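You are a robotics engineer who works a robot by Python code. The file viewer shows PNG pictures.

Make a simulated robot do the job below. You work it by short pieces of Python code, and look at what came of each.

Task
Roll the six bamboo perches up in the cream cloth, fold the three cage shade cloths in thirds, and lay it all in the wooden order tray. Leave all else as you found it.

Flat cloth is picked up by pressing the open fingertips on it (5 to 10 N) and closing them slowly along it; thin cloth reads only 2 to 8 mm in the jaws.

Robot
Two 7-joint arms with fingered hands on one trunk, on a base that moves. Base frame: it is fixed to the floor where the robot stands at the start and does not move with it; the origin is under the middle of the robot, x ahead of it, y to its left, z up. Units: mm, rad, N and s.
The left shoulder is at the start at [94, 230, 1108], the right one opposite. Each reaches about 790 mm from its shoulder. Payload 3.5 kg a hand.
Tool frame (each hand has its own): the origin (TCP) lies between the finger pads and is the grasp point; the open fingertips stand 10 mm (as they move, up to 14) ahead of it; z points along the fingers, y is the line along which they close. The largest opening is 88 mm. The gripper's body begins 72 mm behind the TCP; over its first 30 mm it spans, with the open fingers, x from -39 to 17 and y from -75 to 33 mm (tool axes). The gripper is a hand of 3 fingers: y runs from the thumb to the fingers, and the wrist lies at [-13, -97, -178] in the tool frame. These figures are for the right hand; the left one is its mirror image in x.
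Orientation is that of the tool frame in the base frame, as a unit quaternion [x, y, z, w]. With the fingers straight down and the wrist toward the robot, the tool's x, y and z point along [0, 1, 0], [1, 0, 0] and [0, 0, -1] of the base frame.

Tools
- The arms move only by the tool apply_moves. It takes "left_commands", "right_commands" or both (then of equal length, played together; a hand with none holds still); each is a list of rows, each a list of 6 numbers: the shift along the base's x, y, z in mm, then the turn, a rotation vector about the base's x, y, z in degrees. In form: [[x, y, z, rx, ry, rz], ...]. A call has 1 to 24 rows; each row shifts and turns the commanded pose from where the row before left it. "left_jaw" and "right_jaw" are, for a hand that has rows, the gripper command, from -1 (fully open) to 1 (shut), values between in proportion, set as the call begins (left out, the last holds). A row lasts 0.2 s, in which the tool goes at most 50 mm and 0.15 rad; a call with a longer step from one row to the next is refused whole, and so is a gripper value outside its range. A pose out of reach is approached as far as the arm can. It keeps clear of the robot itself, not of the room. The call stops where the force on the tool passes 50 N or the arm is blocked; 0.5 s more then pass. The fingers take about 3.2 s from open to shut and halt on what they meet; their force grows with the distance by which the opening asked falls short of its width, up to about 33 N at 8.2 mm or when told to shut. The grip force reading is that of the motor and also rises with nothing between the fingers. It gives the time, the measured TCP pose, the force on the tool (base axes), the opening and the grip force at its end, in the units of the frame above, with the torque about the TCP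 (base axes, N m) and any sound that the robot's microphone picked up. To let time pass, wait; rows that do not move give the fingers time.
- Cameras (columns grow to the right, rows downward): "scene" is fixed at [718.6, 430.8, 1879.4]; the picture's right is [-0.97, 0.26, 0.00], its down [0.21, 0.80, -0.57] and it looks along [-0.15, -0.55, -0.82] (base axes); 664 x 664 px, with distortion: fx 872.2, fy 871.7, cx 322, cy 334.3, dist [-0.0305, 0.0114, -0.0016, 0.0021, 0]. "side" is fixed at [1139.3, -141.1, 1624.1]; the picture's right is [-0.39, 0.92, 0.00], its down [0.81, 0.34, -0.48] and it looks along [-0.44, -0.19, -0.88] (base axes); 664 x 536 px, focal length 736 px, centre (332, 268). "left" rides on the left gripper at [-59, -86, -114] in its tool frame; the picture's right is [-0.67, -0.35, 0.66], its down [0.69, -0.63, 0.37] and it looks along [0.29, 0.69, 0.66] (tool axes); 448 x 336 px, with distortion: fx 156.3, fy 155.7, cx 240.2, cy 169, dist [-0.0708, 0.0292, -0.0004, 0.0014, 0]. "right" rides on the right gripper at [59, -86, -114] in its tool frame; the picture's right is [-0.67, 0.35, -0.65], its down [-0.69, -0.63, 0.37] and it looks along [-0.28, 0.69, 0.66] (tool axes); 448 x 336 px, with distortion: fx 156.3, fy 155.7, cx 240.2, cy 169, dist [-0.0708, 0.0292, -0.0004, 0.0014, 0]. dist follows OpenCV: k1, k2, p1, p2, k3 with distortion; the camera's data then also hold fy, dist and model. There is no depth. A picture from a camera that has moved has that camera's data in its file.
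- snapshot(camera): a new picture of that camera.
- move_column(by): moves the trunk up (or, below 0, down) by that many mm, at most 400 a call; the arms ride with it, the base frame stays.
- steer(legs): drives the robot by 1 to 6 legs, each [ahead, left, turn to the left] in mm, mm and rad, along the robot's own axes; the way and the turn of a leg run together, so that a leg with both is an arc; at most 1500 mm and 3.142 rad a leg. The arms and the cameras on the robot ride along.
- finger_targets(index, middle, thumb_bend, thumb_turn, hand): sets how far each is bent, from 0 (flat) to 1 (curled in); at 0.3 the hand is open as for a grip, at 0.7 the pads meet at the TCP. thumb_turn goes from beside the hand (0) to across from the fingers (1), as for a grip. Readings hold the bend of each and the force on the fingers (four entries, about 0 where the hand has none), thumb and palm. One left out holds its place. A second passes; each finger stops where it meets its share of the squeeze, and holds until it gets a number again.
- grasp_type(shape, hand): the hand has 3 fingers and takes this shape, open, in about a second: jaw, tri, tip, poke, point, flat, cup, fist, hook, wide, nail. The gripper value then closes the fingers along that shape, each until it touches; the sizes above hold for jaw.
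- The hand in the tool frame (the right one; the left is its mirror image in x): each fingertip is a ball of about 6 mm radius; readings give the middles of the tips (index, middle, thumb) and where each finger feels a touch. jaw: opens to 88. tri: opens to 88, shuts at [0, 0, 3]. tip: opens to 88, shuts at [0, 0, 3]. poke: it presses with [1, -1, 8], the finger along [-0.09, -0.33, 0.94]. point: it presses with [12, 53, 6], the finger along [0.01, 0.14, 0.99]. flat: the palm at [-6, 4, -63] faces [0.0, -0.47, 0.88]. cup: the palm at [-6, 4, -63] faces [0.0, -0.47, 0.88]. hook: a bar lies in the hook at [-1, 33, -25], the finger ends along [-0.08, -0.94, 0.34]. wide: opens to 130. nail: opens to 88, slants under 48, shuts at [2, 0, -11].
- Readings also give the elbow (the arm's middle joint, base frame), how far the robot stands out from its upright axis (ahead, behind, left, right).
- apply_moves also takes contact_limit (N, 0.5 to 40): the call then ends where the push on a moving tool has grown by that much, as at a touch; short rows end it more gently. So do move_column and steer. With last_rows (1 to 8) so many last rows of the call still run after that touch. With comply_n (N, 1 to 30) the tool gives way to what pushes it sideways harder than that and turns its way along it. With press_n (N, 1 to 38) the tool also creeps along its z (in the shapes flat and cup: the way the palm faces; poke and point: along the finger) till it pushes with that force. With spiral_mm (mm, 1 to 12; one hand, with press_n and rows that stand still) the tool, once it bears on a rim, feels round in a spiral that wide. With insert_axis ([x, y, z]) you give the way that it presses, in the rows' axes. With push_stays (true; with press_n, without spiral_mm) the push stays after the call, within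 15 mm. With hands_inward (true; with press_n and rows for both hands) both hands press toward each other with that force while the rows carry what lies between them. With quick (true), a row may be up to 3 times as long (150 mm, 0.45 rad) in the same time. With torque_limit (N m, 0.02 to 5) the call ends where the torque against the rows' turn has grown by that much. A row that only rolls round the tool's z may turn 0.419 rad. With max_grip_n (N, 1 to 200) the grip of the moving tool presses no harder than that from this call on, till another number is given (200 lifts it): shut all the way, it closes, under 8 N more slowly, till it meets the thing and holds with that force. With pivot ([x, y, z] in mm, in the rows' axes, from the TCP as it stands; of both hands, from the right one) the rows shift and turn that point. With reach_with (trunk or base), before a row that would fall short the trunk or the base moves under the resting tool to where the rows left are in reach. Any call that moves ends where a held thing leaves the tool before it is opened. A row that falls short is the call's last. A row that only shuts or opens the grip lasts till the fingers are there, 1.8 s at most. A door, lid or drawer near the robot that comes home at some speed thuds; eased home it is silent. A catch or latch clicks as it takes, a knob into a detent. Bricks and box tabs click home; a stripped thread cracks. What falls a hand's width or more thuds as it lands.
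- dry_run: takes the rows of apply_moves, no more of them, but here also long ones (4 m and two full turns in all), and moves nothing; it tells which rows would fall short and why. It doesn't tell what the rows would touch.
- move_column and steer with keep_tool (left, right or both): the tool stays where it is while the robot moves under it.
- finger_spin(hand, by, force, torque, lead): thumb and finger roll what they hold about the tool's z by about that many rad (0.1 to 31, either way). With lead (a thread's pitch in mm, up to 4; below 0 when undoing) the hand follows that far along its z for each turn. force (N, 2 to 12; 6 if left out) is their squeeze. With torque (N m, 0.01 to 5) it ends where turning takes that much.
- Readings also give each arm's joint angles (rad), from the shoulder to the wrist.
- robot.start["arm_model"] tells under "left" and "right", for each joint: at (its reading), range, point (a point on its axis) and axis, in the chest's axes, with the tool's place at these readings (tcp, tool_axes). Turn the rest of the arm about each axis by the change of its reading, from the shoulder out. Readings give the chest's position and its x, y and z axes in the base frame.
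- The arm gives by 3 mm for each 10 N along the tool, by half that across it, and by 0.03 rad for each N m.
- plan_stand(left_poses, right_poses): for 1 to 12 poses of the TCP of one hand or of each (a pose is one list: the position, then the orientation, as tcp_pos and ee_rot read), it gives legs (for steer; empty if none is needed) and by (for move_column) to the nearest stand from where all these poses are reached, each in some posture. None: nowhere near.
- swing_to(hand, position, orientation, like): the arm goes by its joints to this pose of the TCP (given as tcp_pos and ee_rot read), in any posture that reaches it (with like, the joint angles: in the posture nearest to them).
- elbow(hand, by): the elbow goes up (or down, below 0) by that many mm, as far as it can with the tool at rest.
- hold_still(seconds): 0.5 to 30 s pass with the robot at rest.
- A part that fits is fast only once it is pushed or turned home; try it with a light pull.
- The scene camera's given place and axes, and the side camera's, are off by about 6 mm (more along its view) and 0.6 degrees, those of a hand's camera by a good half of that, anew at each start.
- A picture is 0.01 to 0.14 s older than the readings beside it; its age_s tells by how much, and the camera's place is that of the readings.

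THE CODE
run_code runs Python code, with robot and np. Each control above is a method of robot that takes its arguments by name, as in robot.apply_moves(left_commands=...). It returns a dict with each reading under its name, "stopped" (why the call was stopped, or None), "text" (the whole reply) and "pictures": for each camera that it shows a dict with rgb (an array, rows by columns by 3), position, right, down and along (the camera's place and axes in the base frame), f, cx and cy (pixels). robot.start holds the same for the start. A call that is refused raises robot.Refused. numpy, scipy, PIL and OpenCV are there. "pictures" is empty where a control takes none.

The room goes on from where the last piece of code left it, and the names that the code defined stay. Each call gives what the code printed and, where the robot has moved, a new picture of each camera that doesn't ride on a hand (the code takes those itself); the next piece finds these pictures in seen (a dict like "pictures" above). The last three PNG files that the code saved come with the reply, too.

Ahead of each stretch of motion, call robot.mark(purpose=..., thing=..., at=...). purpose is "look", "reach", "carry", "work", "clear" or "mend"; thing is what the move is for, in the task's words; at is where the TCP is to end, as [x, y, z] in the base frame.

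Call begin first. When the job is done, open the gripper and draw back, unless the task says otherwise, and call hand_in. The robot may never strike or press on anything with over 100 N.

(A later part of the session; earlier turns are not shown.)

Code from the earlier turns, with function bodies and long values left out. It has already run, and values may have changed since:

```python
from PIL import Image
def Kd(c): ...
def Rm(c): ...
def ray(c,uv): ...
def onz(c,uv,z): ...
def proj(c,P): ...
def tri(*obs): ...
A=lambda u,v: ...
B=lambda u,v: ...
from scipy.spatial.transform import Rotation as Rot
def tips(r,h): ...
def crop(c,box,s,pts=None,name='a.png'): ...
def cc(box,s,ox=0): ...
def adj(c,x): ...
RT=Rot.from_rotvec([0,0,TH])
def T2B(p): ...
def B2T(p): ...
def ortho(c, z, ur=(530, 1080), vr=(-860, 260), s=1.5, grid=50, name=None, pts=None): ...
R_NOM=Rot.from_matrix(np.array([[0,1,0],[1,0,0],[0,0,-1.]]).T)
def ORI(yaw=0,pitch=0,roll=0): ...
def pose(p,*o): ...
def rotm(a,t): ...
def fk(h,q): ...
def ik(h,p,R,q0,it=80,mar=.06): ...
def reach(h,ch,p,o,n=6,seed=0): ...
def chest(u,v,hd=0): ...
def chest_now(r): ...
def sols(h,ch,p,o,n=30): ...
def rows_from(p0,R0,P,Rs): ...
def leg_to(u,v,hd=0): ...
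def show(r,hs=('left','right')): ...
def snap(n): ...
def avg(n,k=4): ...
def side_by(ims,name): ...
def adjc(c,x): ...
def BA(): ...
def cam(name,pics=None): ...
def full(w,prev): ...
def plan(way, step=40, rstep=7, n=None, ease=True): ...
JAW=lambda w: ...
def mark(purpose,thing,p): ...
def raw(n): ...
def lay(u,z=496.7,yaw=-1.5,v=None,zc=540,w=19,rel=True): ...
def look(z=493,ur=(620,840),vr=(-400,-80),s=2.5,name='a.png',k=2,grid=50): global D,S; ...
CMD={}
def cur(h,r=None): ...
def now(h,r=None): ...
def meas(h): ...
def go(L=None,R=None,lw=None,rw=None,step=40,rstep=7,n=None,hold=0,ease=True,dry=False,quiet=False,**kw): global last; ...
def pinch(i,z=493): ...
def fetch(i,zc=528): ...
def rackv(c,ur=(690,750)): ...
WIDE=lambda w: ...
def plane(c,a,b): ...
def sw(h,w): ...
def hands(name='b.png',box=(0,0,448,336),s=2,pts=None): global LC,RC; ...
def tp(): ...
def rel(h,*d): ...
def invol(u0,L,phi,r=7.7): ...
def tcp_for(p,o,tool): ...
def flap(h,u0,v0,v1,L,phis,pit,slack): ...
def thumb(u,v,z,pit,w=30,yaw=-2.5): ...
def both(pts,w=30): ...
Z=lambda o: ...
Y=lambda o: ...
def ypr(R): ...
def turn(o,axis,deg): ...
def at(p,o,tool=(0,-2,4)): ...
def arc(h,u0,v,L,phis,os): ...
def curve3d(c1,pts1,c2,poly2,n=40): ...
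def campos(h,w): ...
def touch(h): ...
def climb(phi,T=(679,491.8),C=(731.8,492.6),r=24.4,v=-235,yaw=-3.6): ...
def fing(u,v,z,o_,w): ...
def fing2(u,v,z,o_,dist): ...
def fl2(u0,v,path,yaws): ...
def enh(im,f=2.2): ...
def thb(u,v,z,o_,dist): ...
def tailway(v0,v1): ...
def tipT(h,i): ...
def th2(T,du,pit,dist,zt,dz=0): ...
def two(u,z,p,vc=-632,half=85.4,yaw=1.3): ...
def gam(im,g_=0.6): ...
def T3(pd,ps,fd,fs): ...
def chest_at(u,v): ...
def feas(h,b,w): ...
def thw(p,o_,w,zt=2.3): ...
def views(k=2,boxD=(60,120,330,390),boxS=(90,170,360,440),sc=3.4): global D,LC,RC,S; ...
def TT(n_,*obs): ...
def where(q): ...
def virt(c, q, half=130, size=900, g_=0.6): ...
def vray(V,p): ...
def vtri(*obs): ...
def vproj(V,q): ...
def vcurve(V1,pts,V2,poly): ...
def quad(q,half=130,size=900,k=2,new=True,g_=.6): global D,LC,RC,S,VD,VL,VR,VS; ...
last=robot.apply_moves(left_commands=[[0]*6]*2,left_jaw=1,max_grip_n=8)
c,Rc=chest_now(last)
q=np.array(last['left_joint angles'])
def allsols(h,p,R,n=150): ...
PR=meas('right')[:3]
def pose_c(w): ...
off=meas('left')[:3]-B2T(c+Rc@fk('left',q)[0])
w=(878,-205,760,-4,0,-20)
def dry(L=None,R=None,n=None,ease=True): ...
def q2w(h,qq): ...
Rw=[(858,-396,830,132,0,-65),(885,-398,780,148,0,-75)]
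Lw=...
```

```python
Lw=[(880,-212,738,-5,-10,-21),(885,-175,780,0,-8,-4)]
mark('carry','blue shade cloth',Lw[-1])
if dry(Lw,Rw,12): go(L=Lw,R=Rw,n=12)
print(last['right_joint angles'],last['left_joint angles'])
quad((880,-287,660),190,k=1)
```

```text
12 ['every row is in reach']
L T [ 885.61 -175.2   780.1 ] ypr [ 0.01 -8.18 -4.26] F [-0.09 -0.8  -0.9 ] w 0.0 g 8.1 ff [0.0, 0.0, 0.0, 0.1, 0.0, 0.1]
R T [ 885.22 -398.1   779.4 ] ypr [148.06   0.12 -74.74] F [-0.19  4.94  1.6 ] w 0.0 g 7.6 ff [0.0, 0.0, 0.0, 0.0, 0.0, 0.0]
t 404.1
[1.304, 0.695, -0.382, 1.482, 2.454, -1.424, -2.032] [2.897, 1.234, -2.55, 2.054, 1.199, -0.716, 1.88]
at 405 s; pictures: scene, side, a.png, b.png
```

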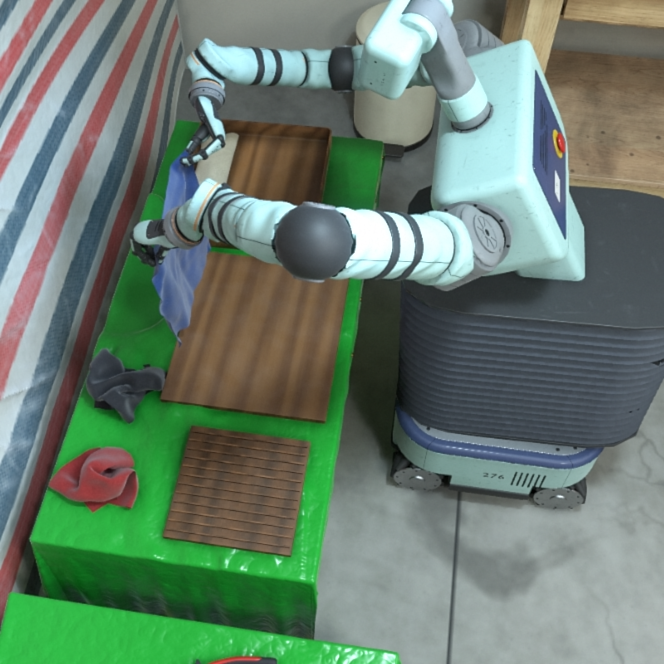

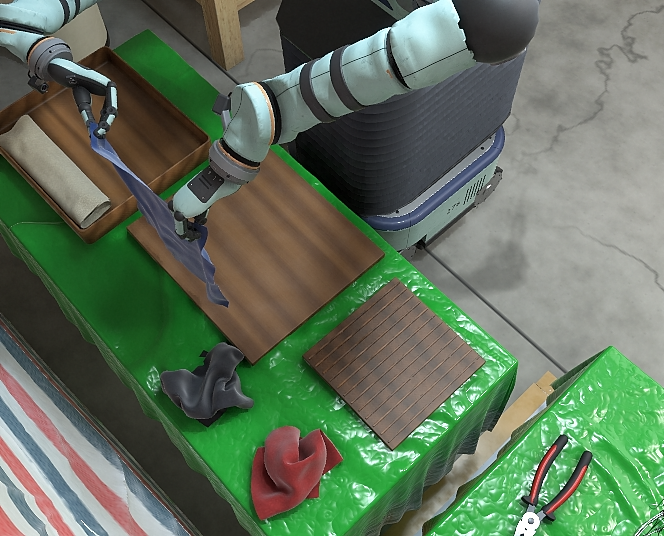

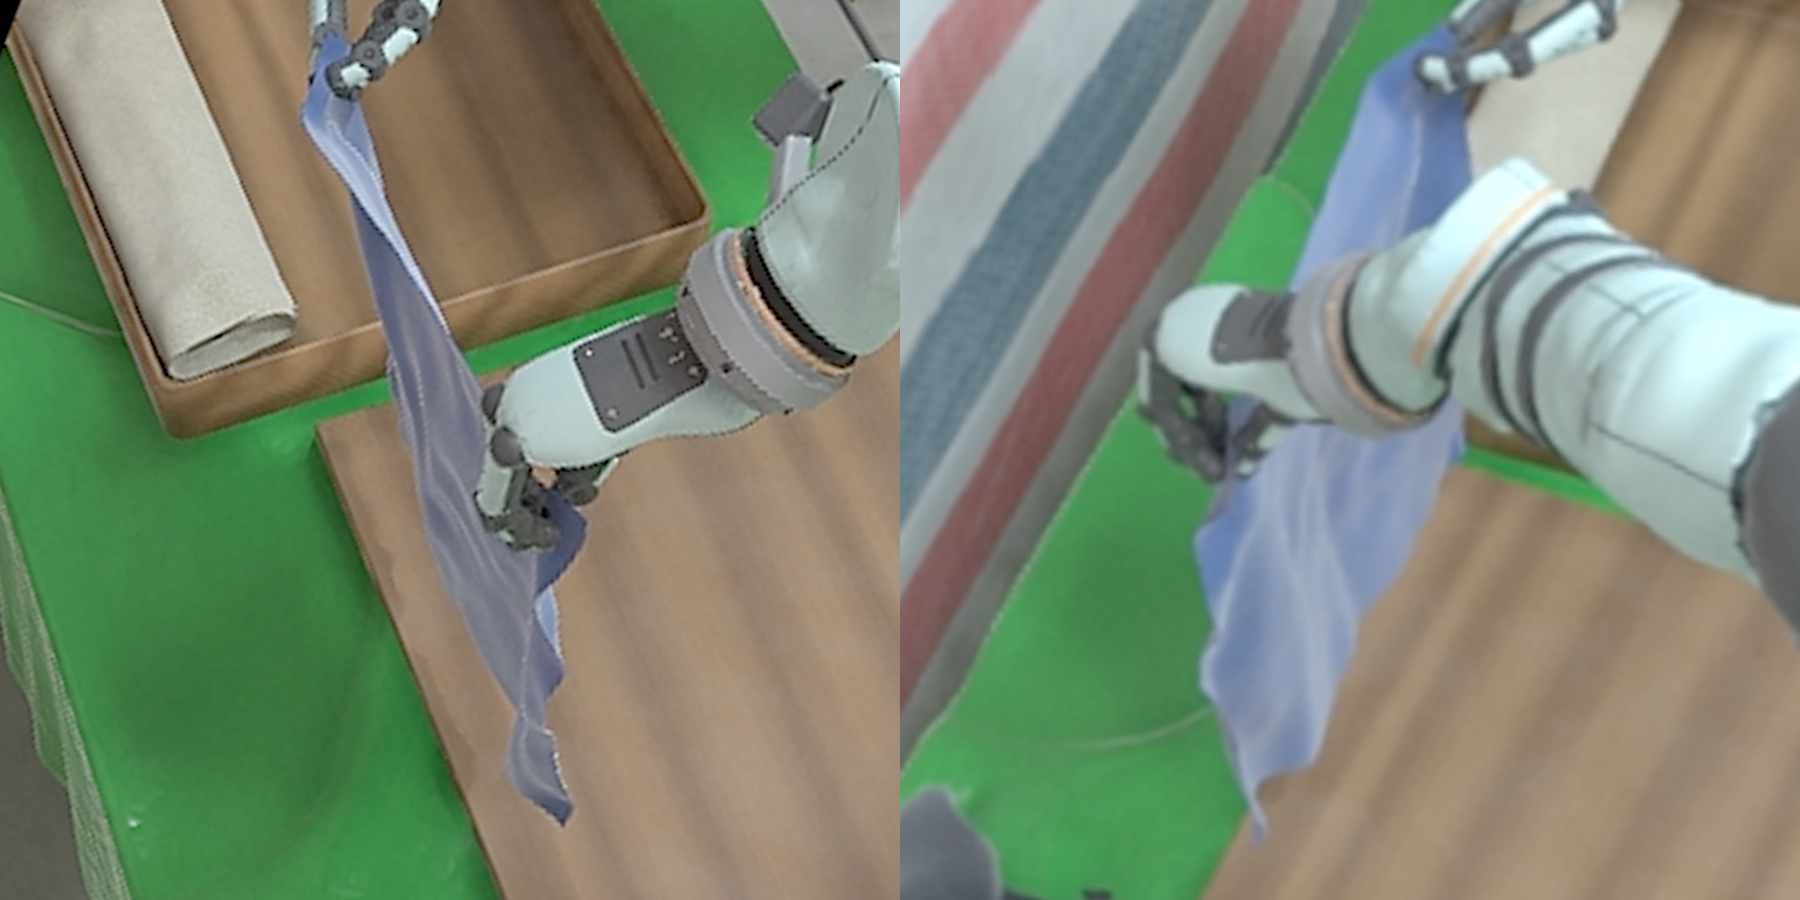

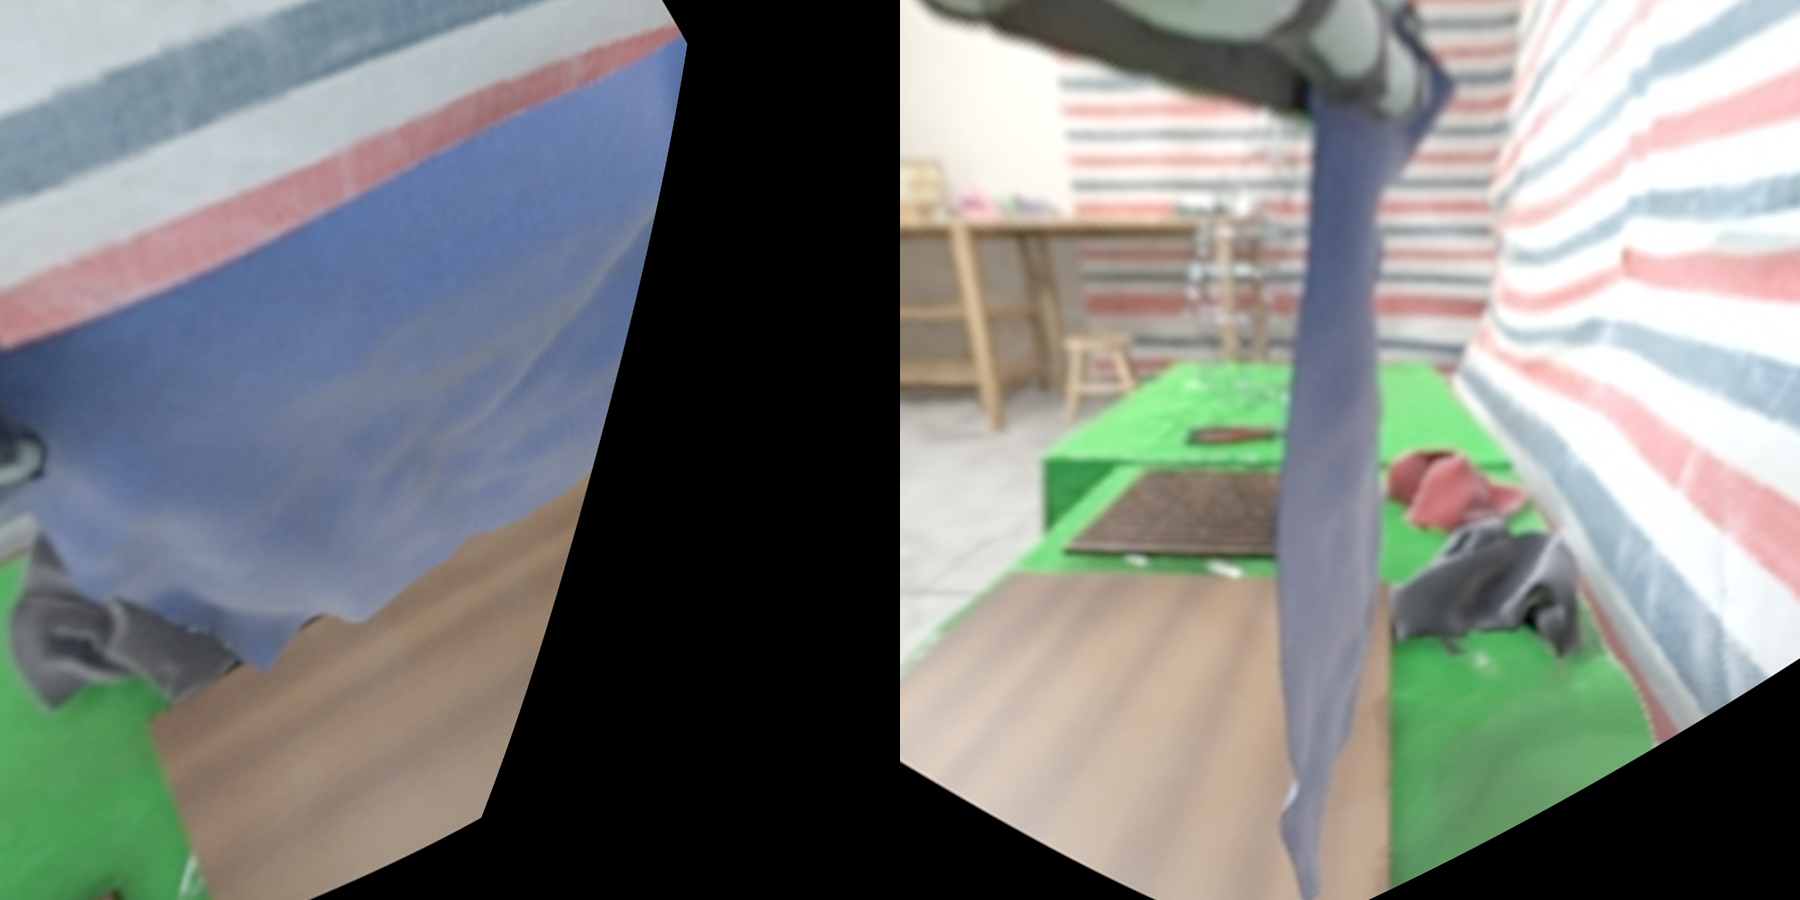

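```python
print(vtri((VD,(565,826)),(VS,(355,845)),(VL,(268,668))))
print(vtri((VD,(585,512)),(VS,(330,400))))
print(vtri((VD,(330,33)),(VS,(550,28))))
Lw=[(926,-181,738,0,-4,-3),(845,-180,684,0,-10,-2),(778,-179,636,0,-14,0),(740,-179,600,0,-14,0)]
Rw=[(926,-405,738,142,0,-73),(845,-404,684,146,10,-74),(778,-403,636,148,17,-75),(740,-403,600,148,20,-75)]
for a,b_ in zip(Lw,Rw):print(sw('left',a),sw('right',b_))
dry(Lw,Rw,22)
```

```text
(array([ 872.8, -163.5,  536.8]), [1.7, 0.4, 1.4])
(array([ 878.3, -153.5,  822.4]), [9.0, 9.0])
(array([ 886.7, -412.6,  791.3]), [0.1, 0.1])
(array([ 817., -159.,  908.]), 407) (array([ 900., -596.,  802.]), 501)
(array([ 719., -161.,  842.]), 319) (array([ 822., -590.,  761.]), 435)
(array([ 641., -166.,  785.]), 268) (array([ 753., -586.,  720.]), 387)
(array([ 603., -166.,  749.]), 258) (array([ 711., -584.,  688.]), 367)
22 ['every row is in reach']
at 405 s; pictures: scene, side
```

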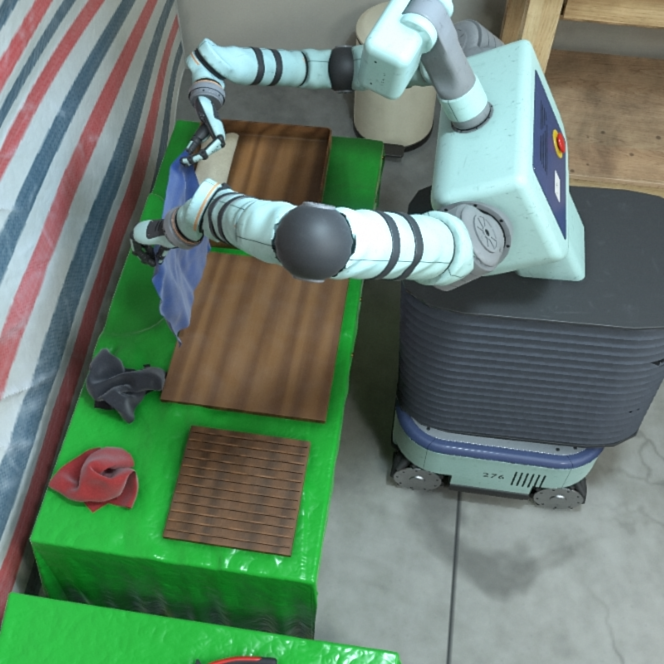

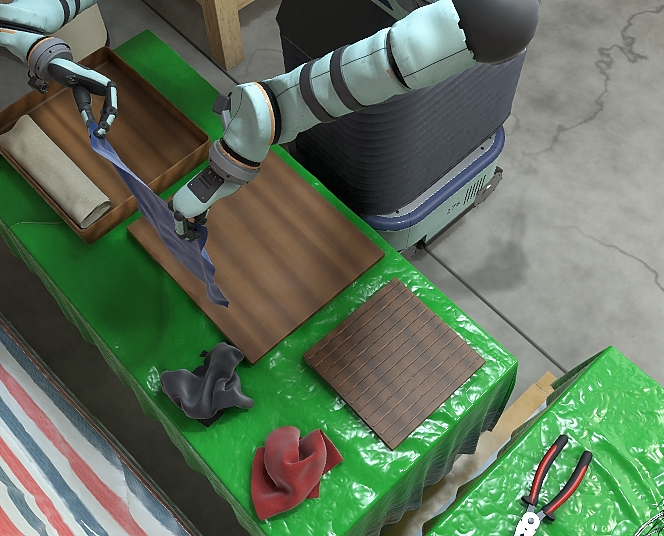

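```python
P=[(935,745),(944,724),(893,701),(852,681),(778,635),(737,596)]
pl=[-4,-4,-8,-10,-13,-13];pr=[0,0,5,10,17,20];yr=[142,142,144,146,148,148]
vv=[-183,-184,-184,-183,-182,-181]
Lw=[(u,v,z,0,a,-2) for (u,z),a,v in zip(P,pl,vv)]
Rw=[(u,v-224,z,y,a,-74) for (u,z),a,y,v in zip(P,pr,yr,vv)]
mark('work','blue shade cloth',Lw[-1])
if dry(Lw,Rw,24): go(L=Lw,R=Rw,n=24)
print(last['right_joint angles'],last['left_joint angles'])
look(486,(680,980),(-470,-110),2.5)
hands()
```

```text
24 ['every row is in reach']
L T [ 736.78 -181.73  596.3 ] ypr [  0.35 -12.94  -2.07] F [ 0.01 -1.52 -1.1 ] w 0.0 g 7.5 ff [0.1, 0.1, 0.0, 0.0, 0.0, 0.0]
R T [ 737.13 -404.85  595.8 ] ypr [148.07  19.83 -73.89] F [-0.18  4.4   3.  ] w 0.0 g 8.1 ff [0.0, 0.0, 0.1, 0.0, 0.0, 0.0]
t 410.5
[0.689, 0.67, -0.431, 1.983, 1.873, -1.203, -2.332] [1.845, 1.311, -2.033, 2.498, 0.522, -1.614, 2.615]
at 410 s; pictures: scene, side, a.png, b.png
```

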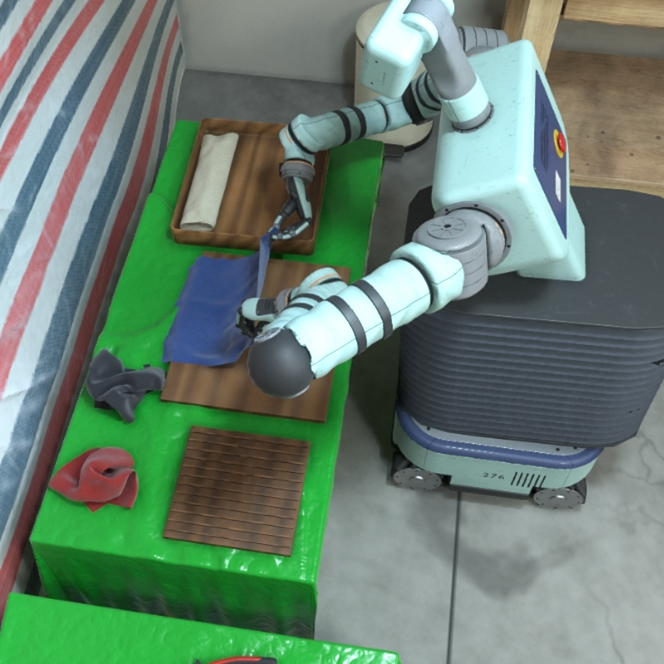

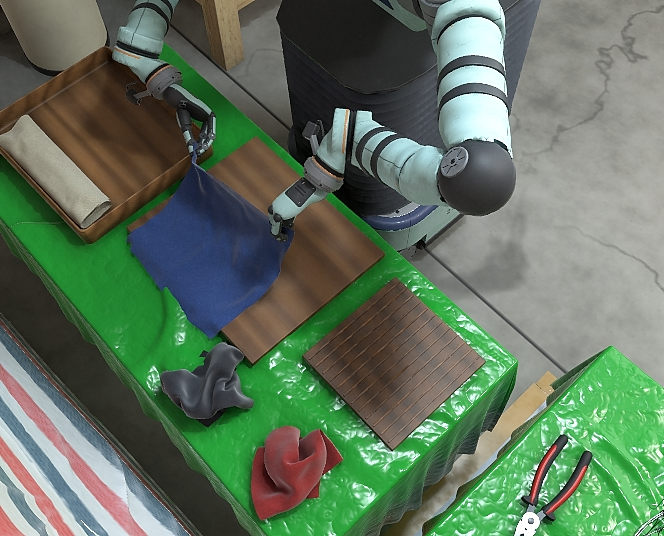

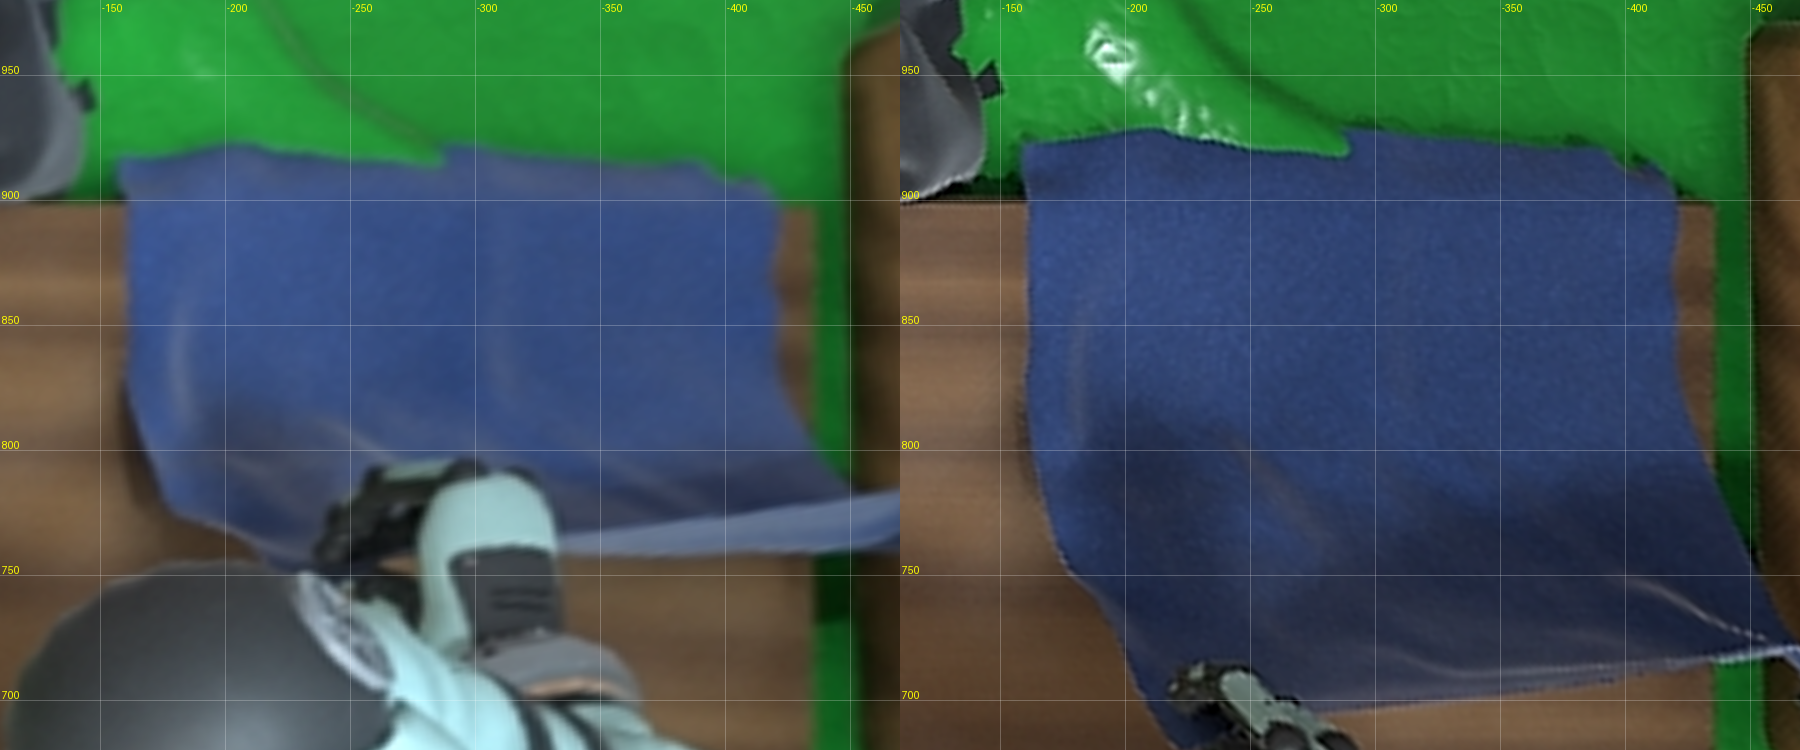

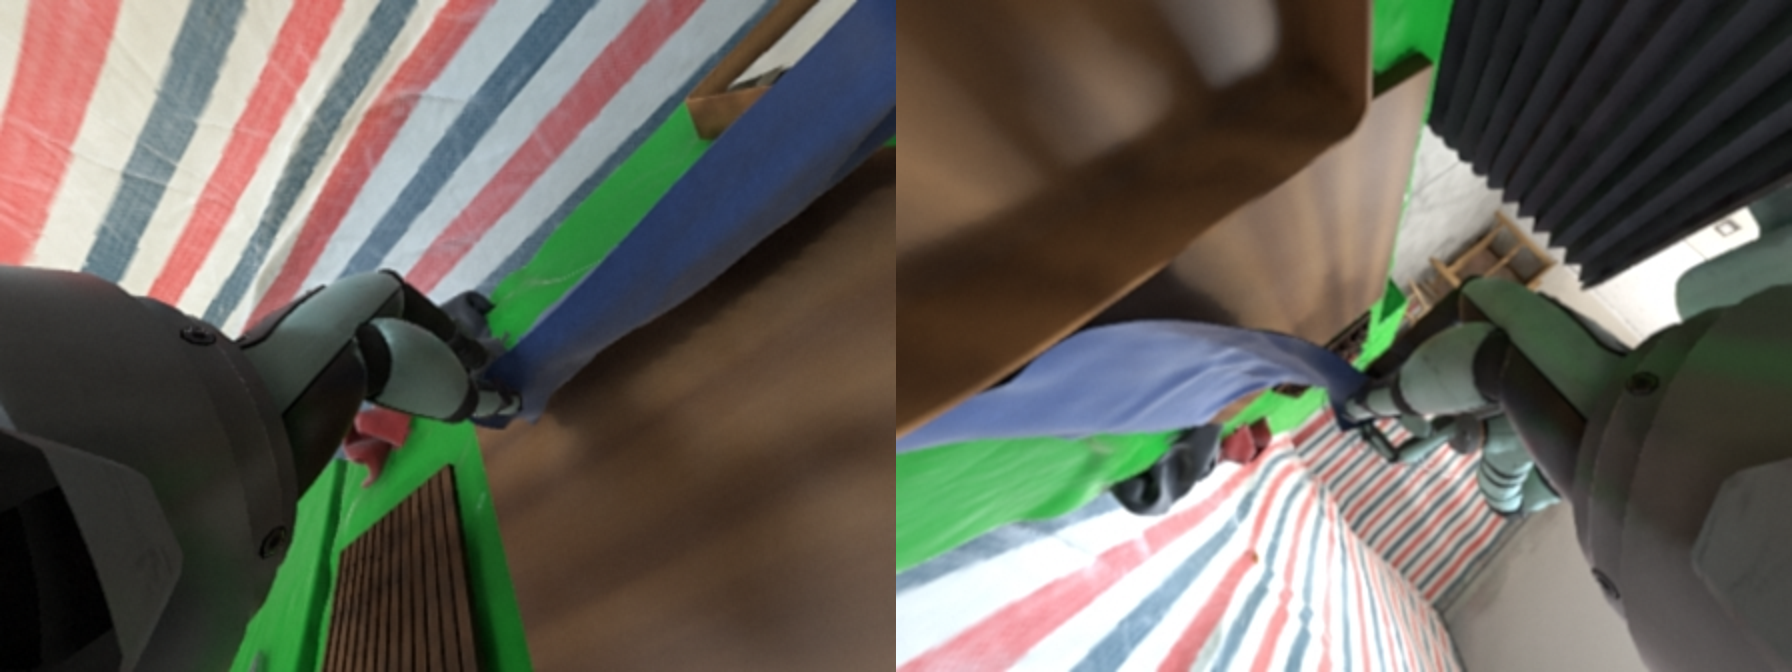

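```python
D=avg('side',4);S=avg('scene',4)
ims=[gam(ortho(c,480,(870,950),(-440,-140),6,20),.7) for c in(S,D)]
im=Image.new('RGB',(ims[0].width,ims[0].height*2));im.paste(ims[0],(0,0));im.paste(ims[1],(0,ims[0].height));im.save('a.png')
print(B2T(D['position']),B2T(S['position']))
```

```text
[1102.    330.12 1630.28] [ 484.12  677.03 1882.96]
at 410 s; pictures: a.png
```

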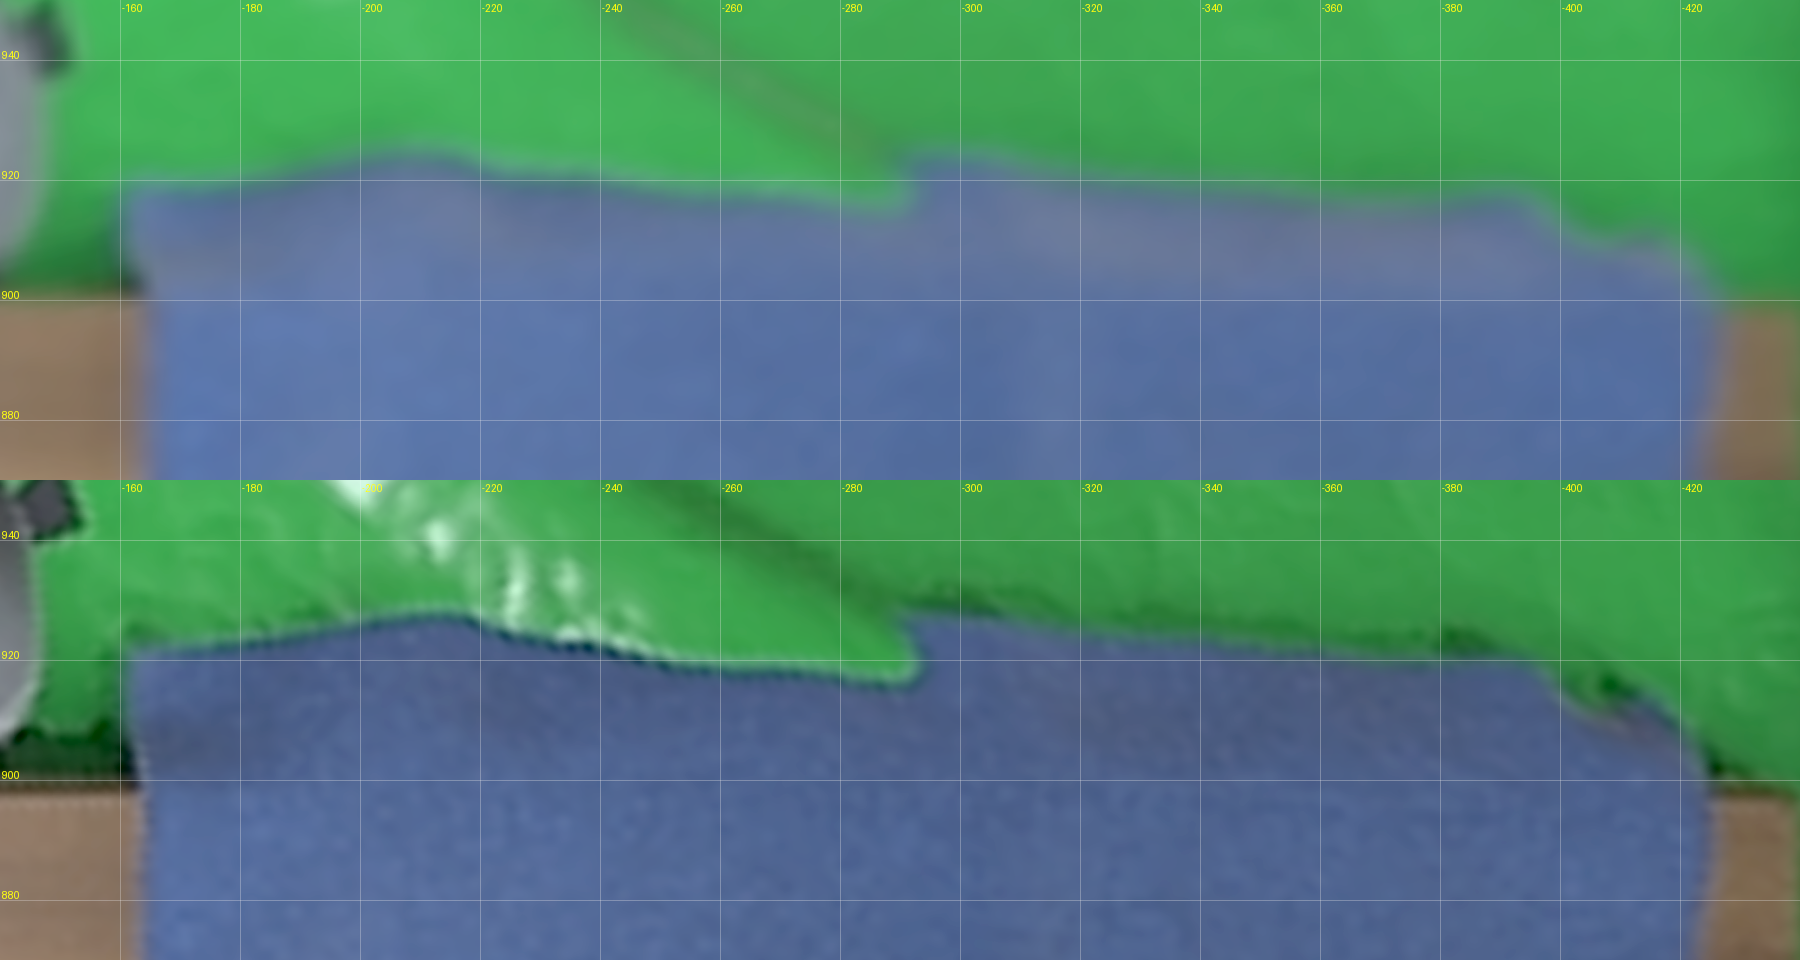

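```python
Lw=[(716,-181,592,0,-4,-2)];Rw=[(719,-405,592,148,20,-74)]
print(sw('left',Lw[0]))
mark('work','blue shade cloth',Lw[-1])
if dry(Lw,Rw,5): go(L=Lw,R=Rw,n=5)
def hem(z=484,ur=(870,950),vr=(-440,-140),s=6,k=3,name='a.png'):
    global D,S
    D=avg('side',k);S=avg('scene',k)
    ims=[gam(ortho(c,z,ur,vr,s,20),.7) for c in(S,D)]
    im=Image.new('RGB',(ims[0].width,ims[0].height*2));im.paste(ims[0],(0,0));im.paste(ims[1],(0,ims[0].height));im.save(name)
hem()
```

```text
(array([ 607., -162.,  762.]), 238)
5 ['every row is in reach']
L T [ 716.24 -181.43  592.  ] ypr [ 0.06 -3.9  -2.  ] F [ 0.47 -1.32 -1.2 ] w 0.0 g 7.6 ff [0.0, 0.0, 0.0, 0.0, 0.0, 0.1]
R T [ 719.47 -404.38  592.  ] ypr [148.07  19.83 -73.89] F [-1.39  3.43  2.4 ] w 0.0 g 8.3 ff [0.0, 0.0, 0.0, 0.0, 0.0, 0.1]
t 411.7
at 412 s; pictures: scene, side, a.png
```

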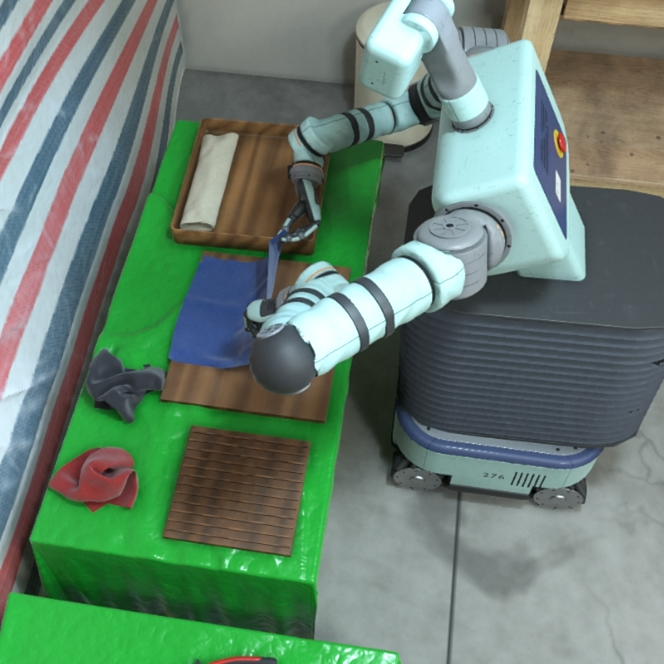

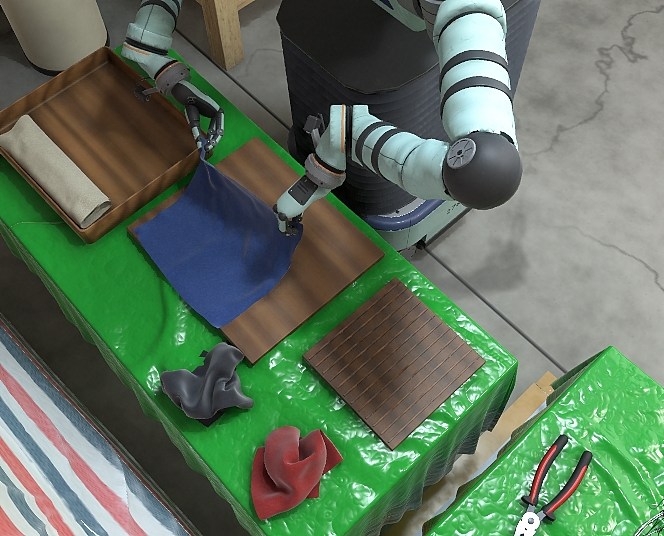

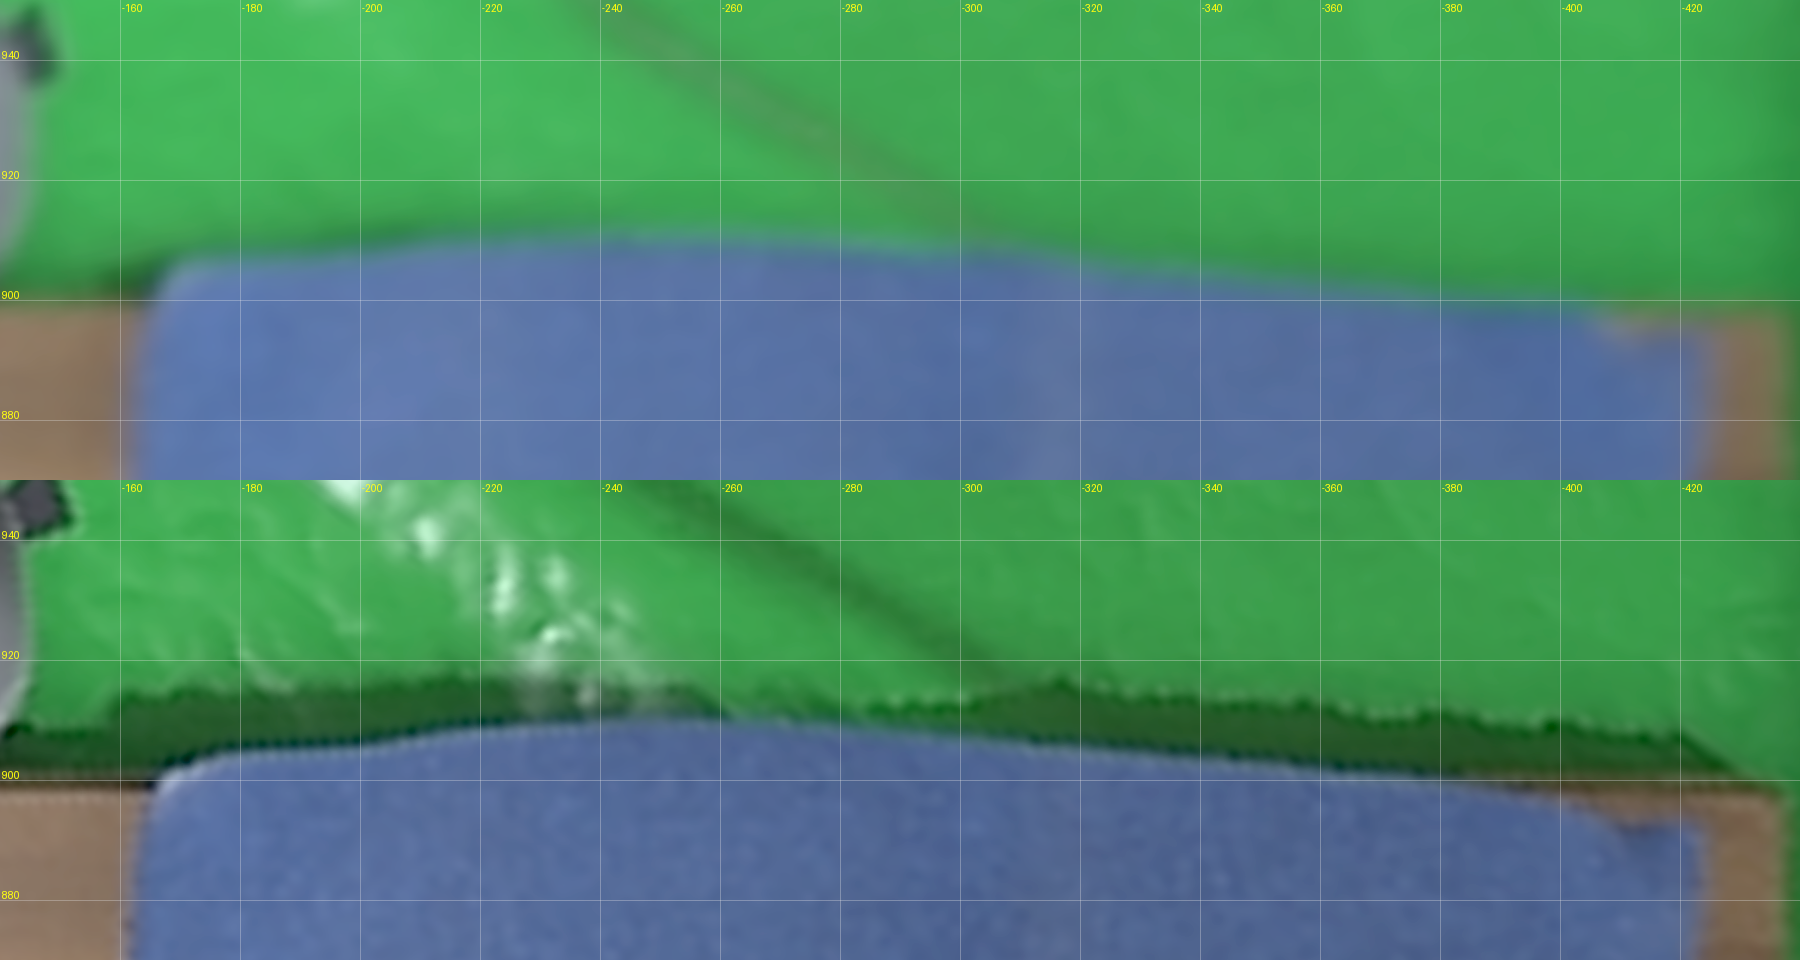

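```python
Lw=[(720,-181,566,0,0,-1),(733,-180,551,0,6,0),(765,-179,534,0,18,0),(791,-179,501,0,30,0)]
Rw=[(719,-404,566,143,13,-72),(731,-403,551,134,5,-64),(765,-402,534,112,-10,-40),(793,-400,501,90,-22,0)]
for a,b_ in zip(Lw,Rw):print(sw('left',a),sw('right',b_),campos('right',b_) if 1 else 0)
mark('work','blue shade cloth first fold',Lw[-1])
if dry(Lw,Rw,20): go(L=Lw,R=Rw,n=20)
print(last['right_joint angles'],last['left_joint angles'])
look(488,(680,980),(-470,-110),2.5)
hands()
```

```text
(array([ 623., -165.,  744.]), 263) (array([ 683., -584.,  653.]), 373) [ 713.45 -558.41  565.  ]
(array([ 655., -167.,  738.]), 292) (array([ 682., -574.,  649.]), 376) [ 698.39 -553.96  555.45]
(array([ 728., -166.,  733.]), 356) (array([ 713., -553.,  660.]), 397) [ 690.09 -532.86  567.72]
(array([ 796., -166.,  704.]), 430) (array([ 806., -557.,  630.]), 489) [ 734.   -522.44  574.48]
20 ['every row is in reach']
L T [ 791.18 -179.35  501.4 ] ypr [ 0.09 30.01 -0.14] F [-1.15  0.37  0.3 ] w 0.0 g 7.5 ff [0.1, 0.0, 0.0, 0.0, 0.0, 0.0]
R T [ 793.56 -399.62  500.3 ] ypr [ 90.36 -21.9   -0.09] F [-2.98  2.08  1.5 ] w 0.0 g 8.0 ff [0.0, 0.0, 0.1, 0.1, 0.0, 0.0]
t 415.9
[0.955, 0.522, -0.531, 1.421, 1.902, -1.232, -0.873] [1.988, 1.016, -2.11, 1.717, 1.606, -0.833, 1.468]
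at 416 s; pictures: scene, side, a.png, b.png
```

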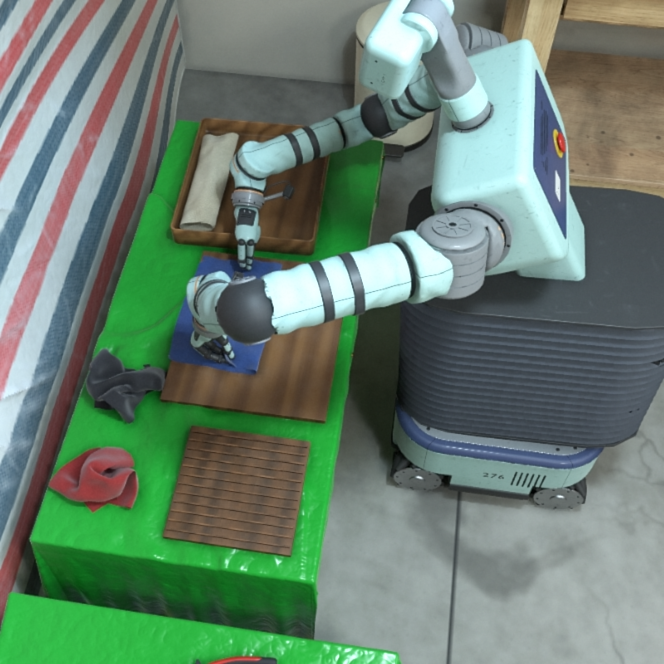

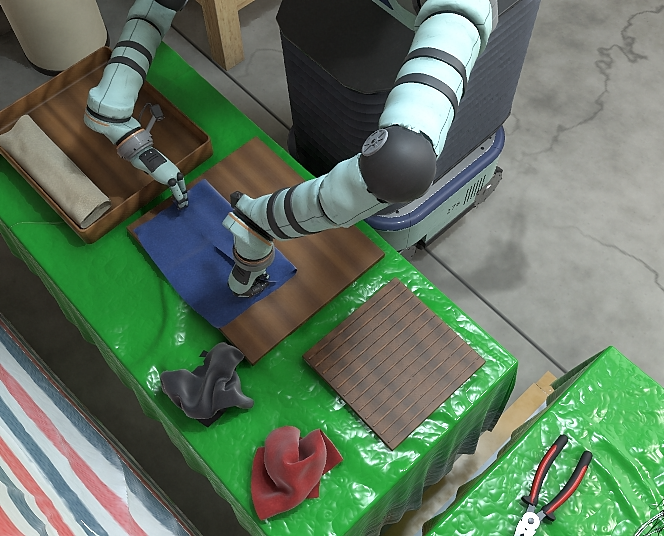

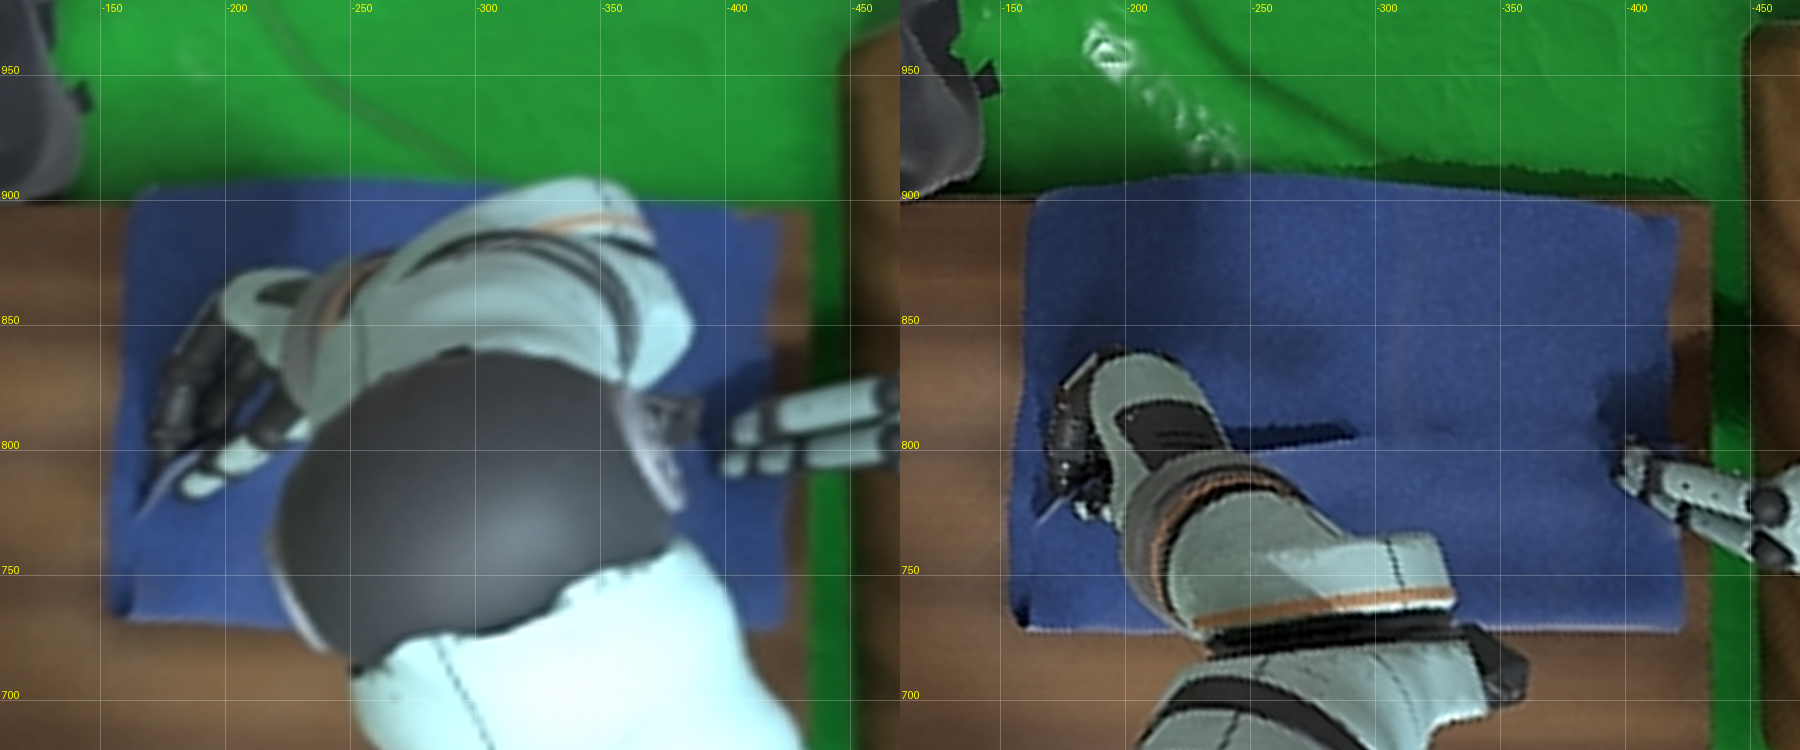

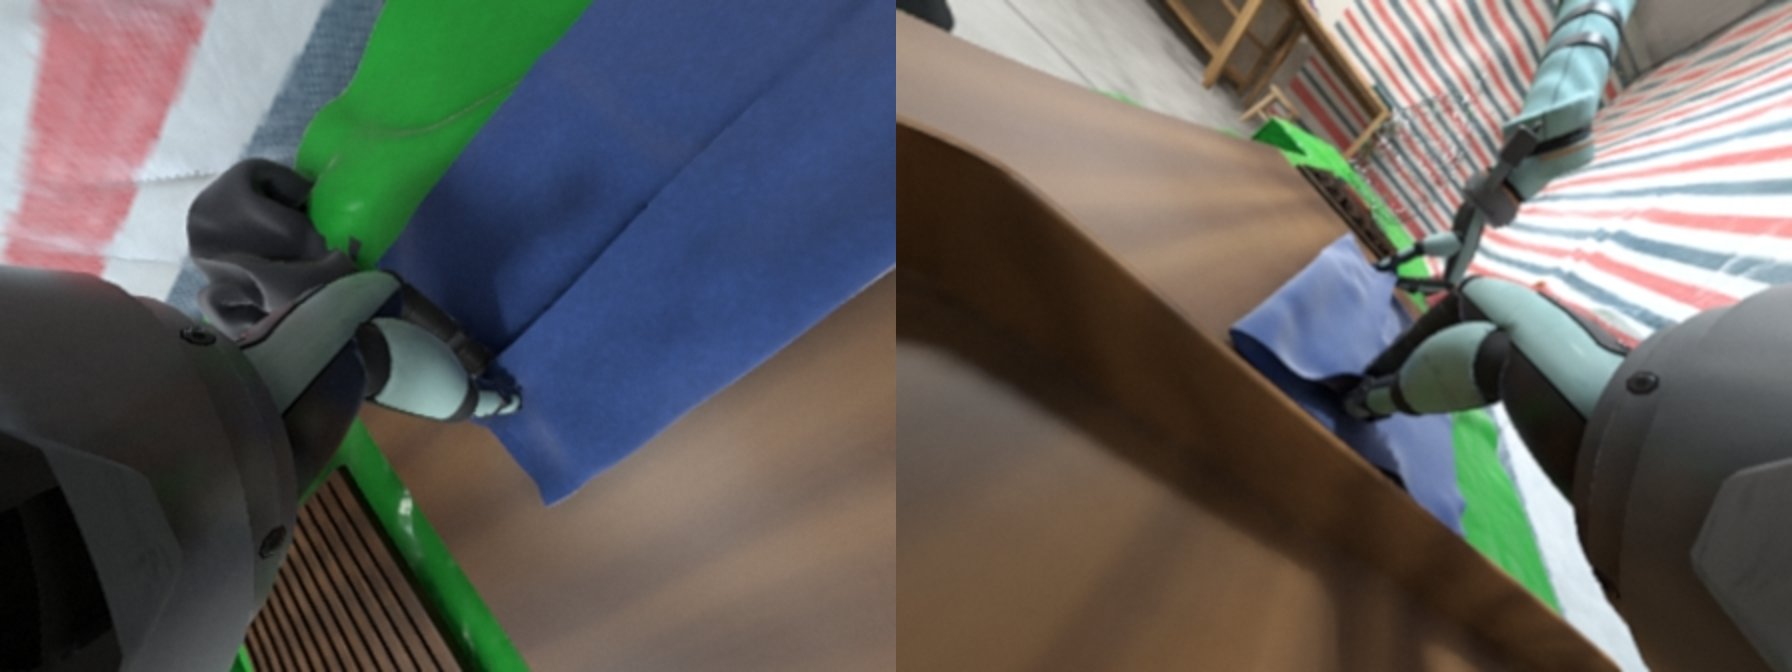

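```python
import linecache
mark('clear','blue shade cloth',(800,-178,508))
go(L=[(799,-178,508,0,29,0)],R=[(795,-405,506,90,-21,0)],lw=21,rw=21,n=4,max_grip_n=9)
o14=(0,8,0)
Lw=[(820,-180,524,0,24,0),(865,-183,530,0,15,0),thb(886,-184,503,o14,33)]
Rw=[(806,-410,528,72,-14,0),(855,-402,540,28,0,0),thb(880,-393,503,o14,33)]
mark('reach','blue shade cloth far hem',Lw[-1])
if dry(Lw,Rw,16): go(L=Lw,R=Rw,n=16)
print(last['right_joint angles'],last['left_joint angles'])
print([tipT(h,i).round(1) for h in('left','right') for i in range(3)])
look(488,(680,980),(-470,-110),2.5)
hands()
```

```text
L T [ 799.11 -178.29  508.5 ] ypr [ 0.32 29.28 -0.01] F [ 0.23  0.97 -2.  ] w 21.0 g 0.1 ff [0.0, 0.0, 0.0, 0.0, 0.0, 0.0]
R T [ 795.26 -404.01  505.9 ] ypr [ 90.35 -21.55  -0.04] F [-2.65  3.32  0.5 ] w 21.0 g 0.1 ff [0.1, 0.1, 0.0, 0.0, 0.0, 0.0]
t 417.3
16 ['every row is in reach']
L T [ 903.36 -184.36  503.2 ] ypr [ 0.11  8.17 -0.13] F [-0.23  0.77  0.2 ] w 21.3 g 0.2 ff [0.0, 0.0, 0.0, 0.1, 0.1, 0.1]
R T [ 897.15 -392.45  502.9 ] ypr [ 0.19  7.79 -0.37] F [-2.07 -2.   -1.4 ] w 21.0 g 0.2 ff [0.0, 0.0, 0.0, 0.0, 0.0, 0.0]
t 420.9
[1.213, 0.222, -0.588, 1.272, 0.667, -1.648, 1.307] [1.925, 0.946, -2.032, 1.525, 1.114, -0.744, 1.731]
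[array([ 919.3, -189.1,  496.7]), array([ 920. , -174. ,  497.6]), array([ 886.4, -183.9,  504. ]), array([ 912.6, -387.6,  497.7]), array([ 912.7, -401.2,  498.6]), array([ 879. , -392.7,  503.8])]
at 421 s; pictures: scene, side, a.png, b.png
```

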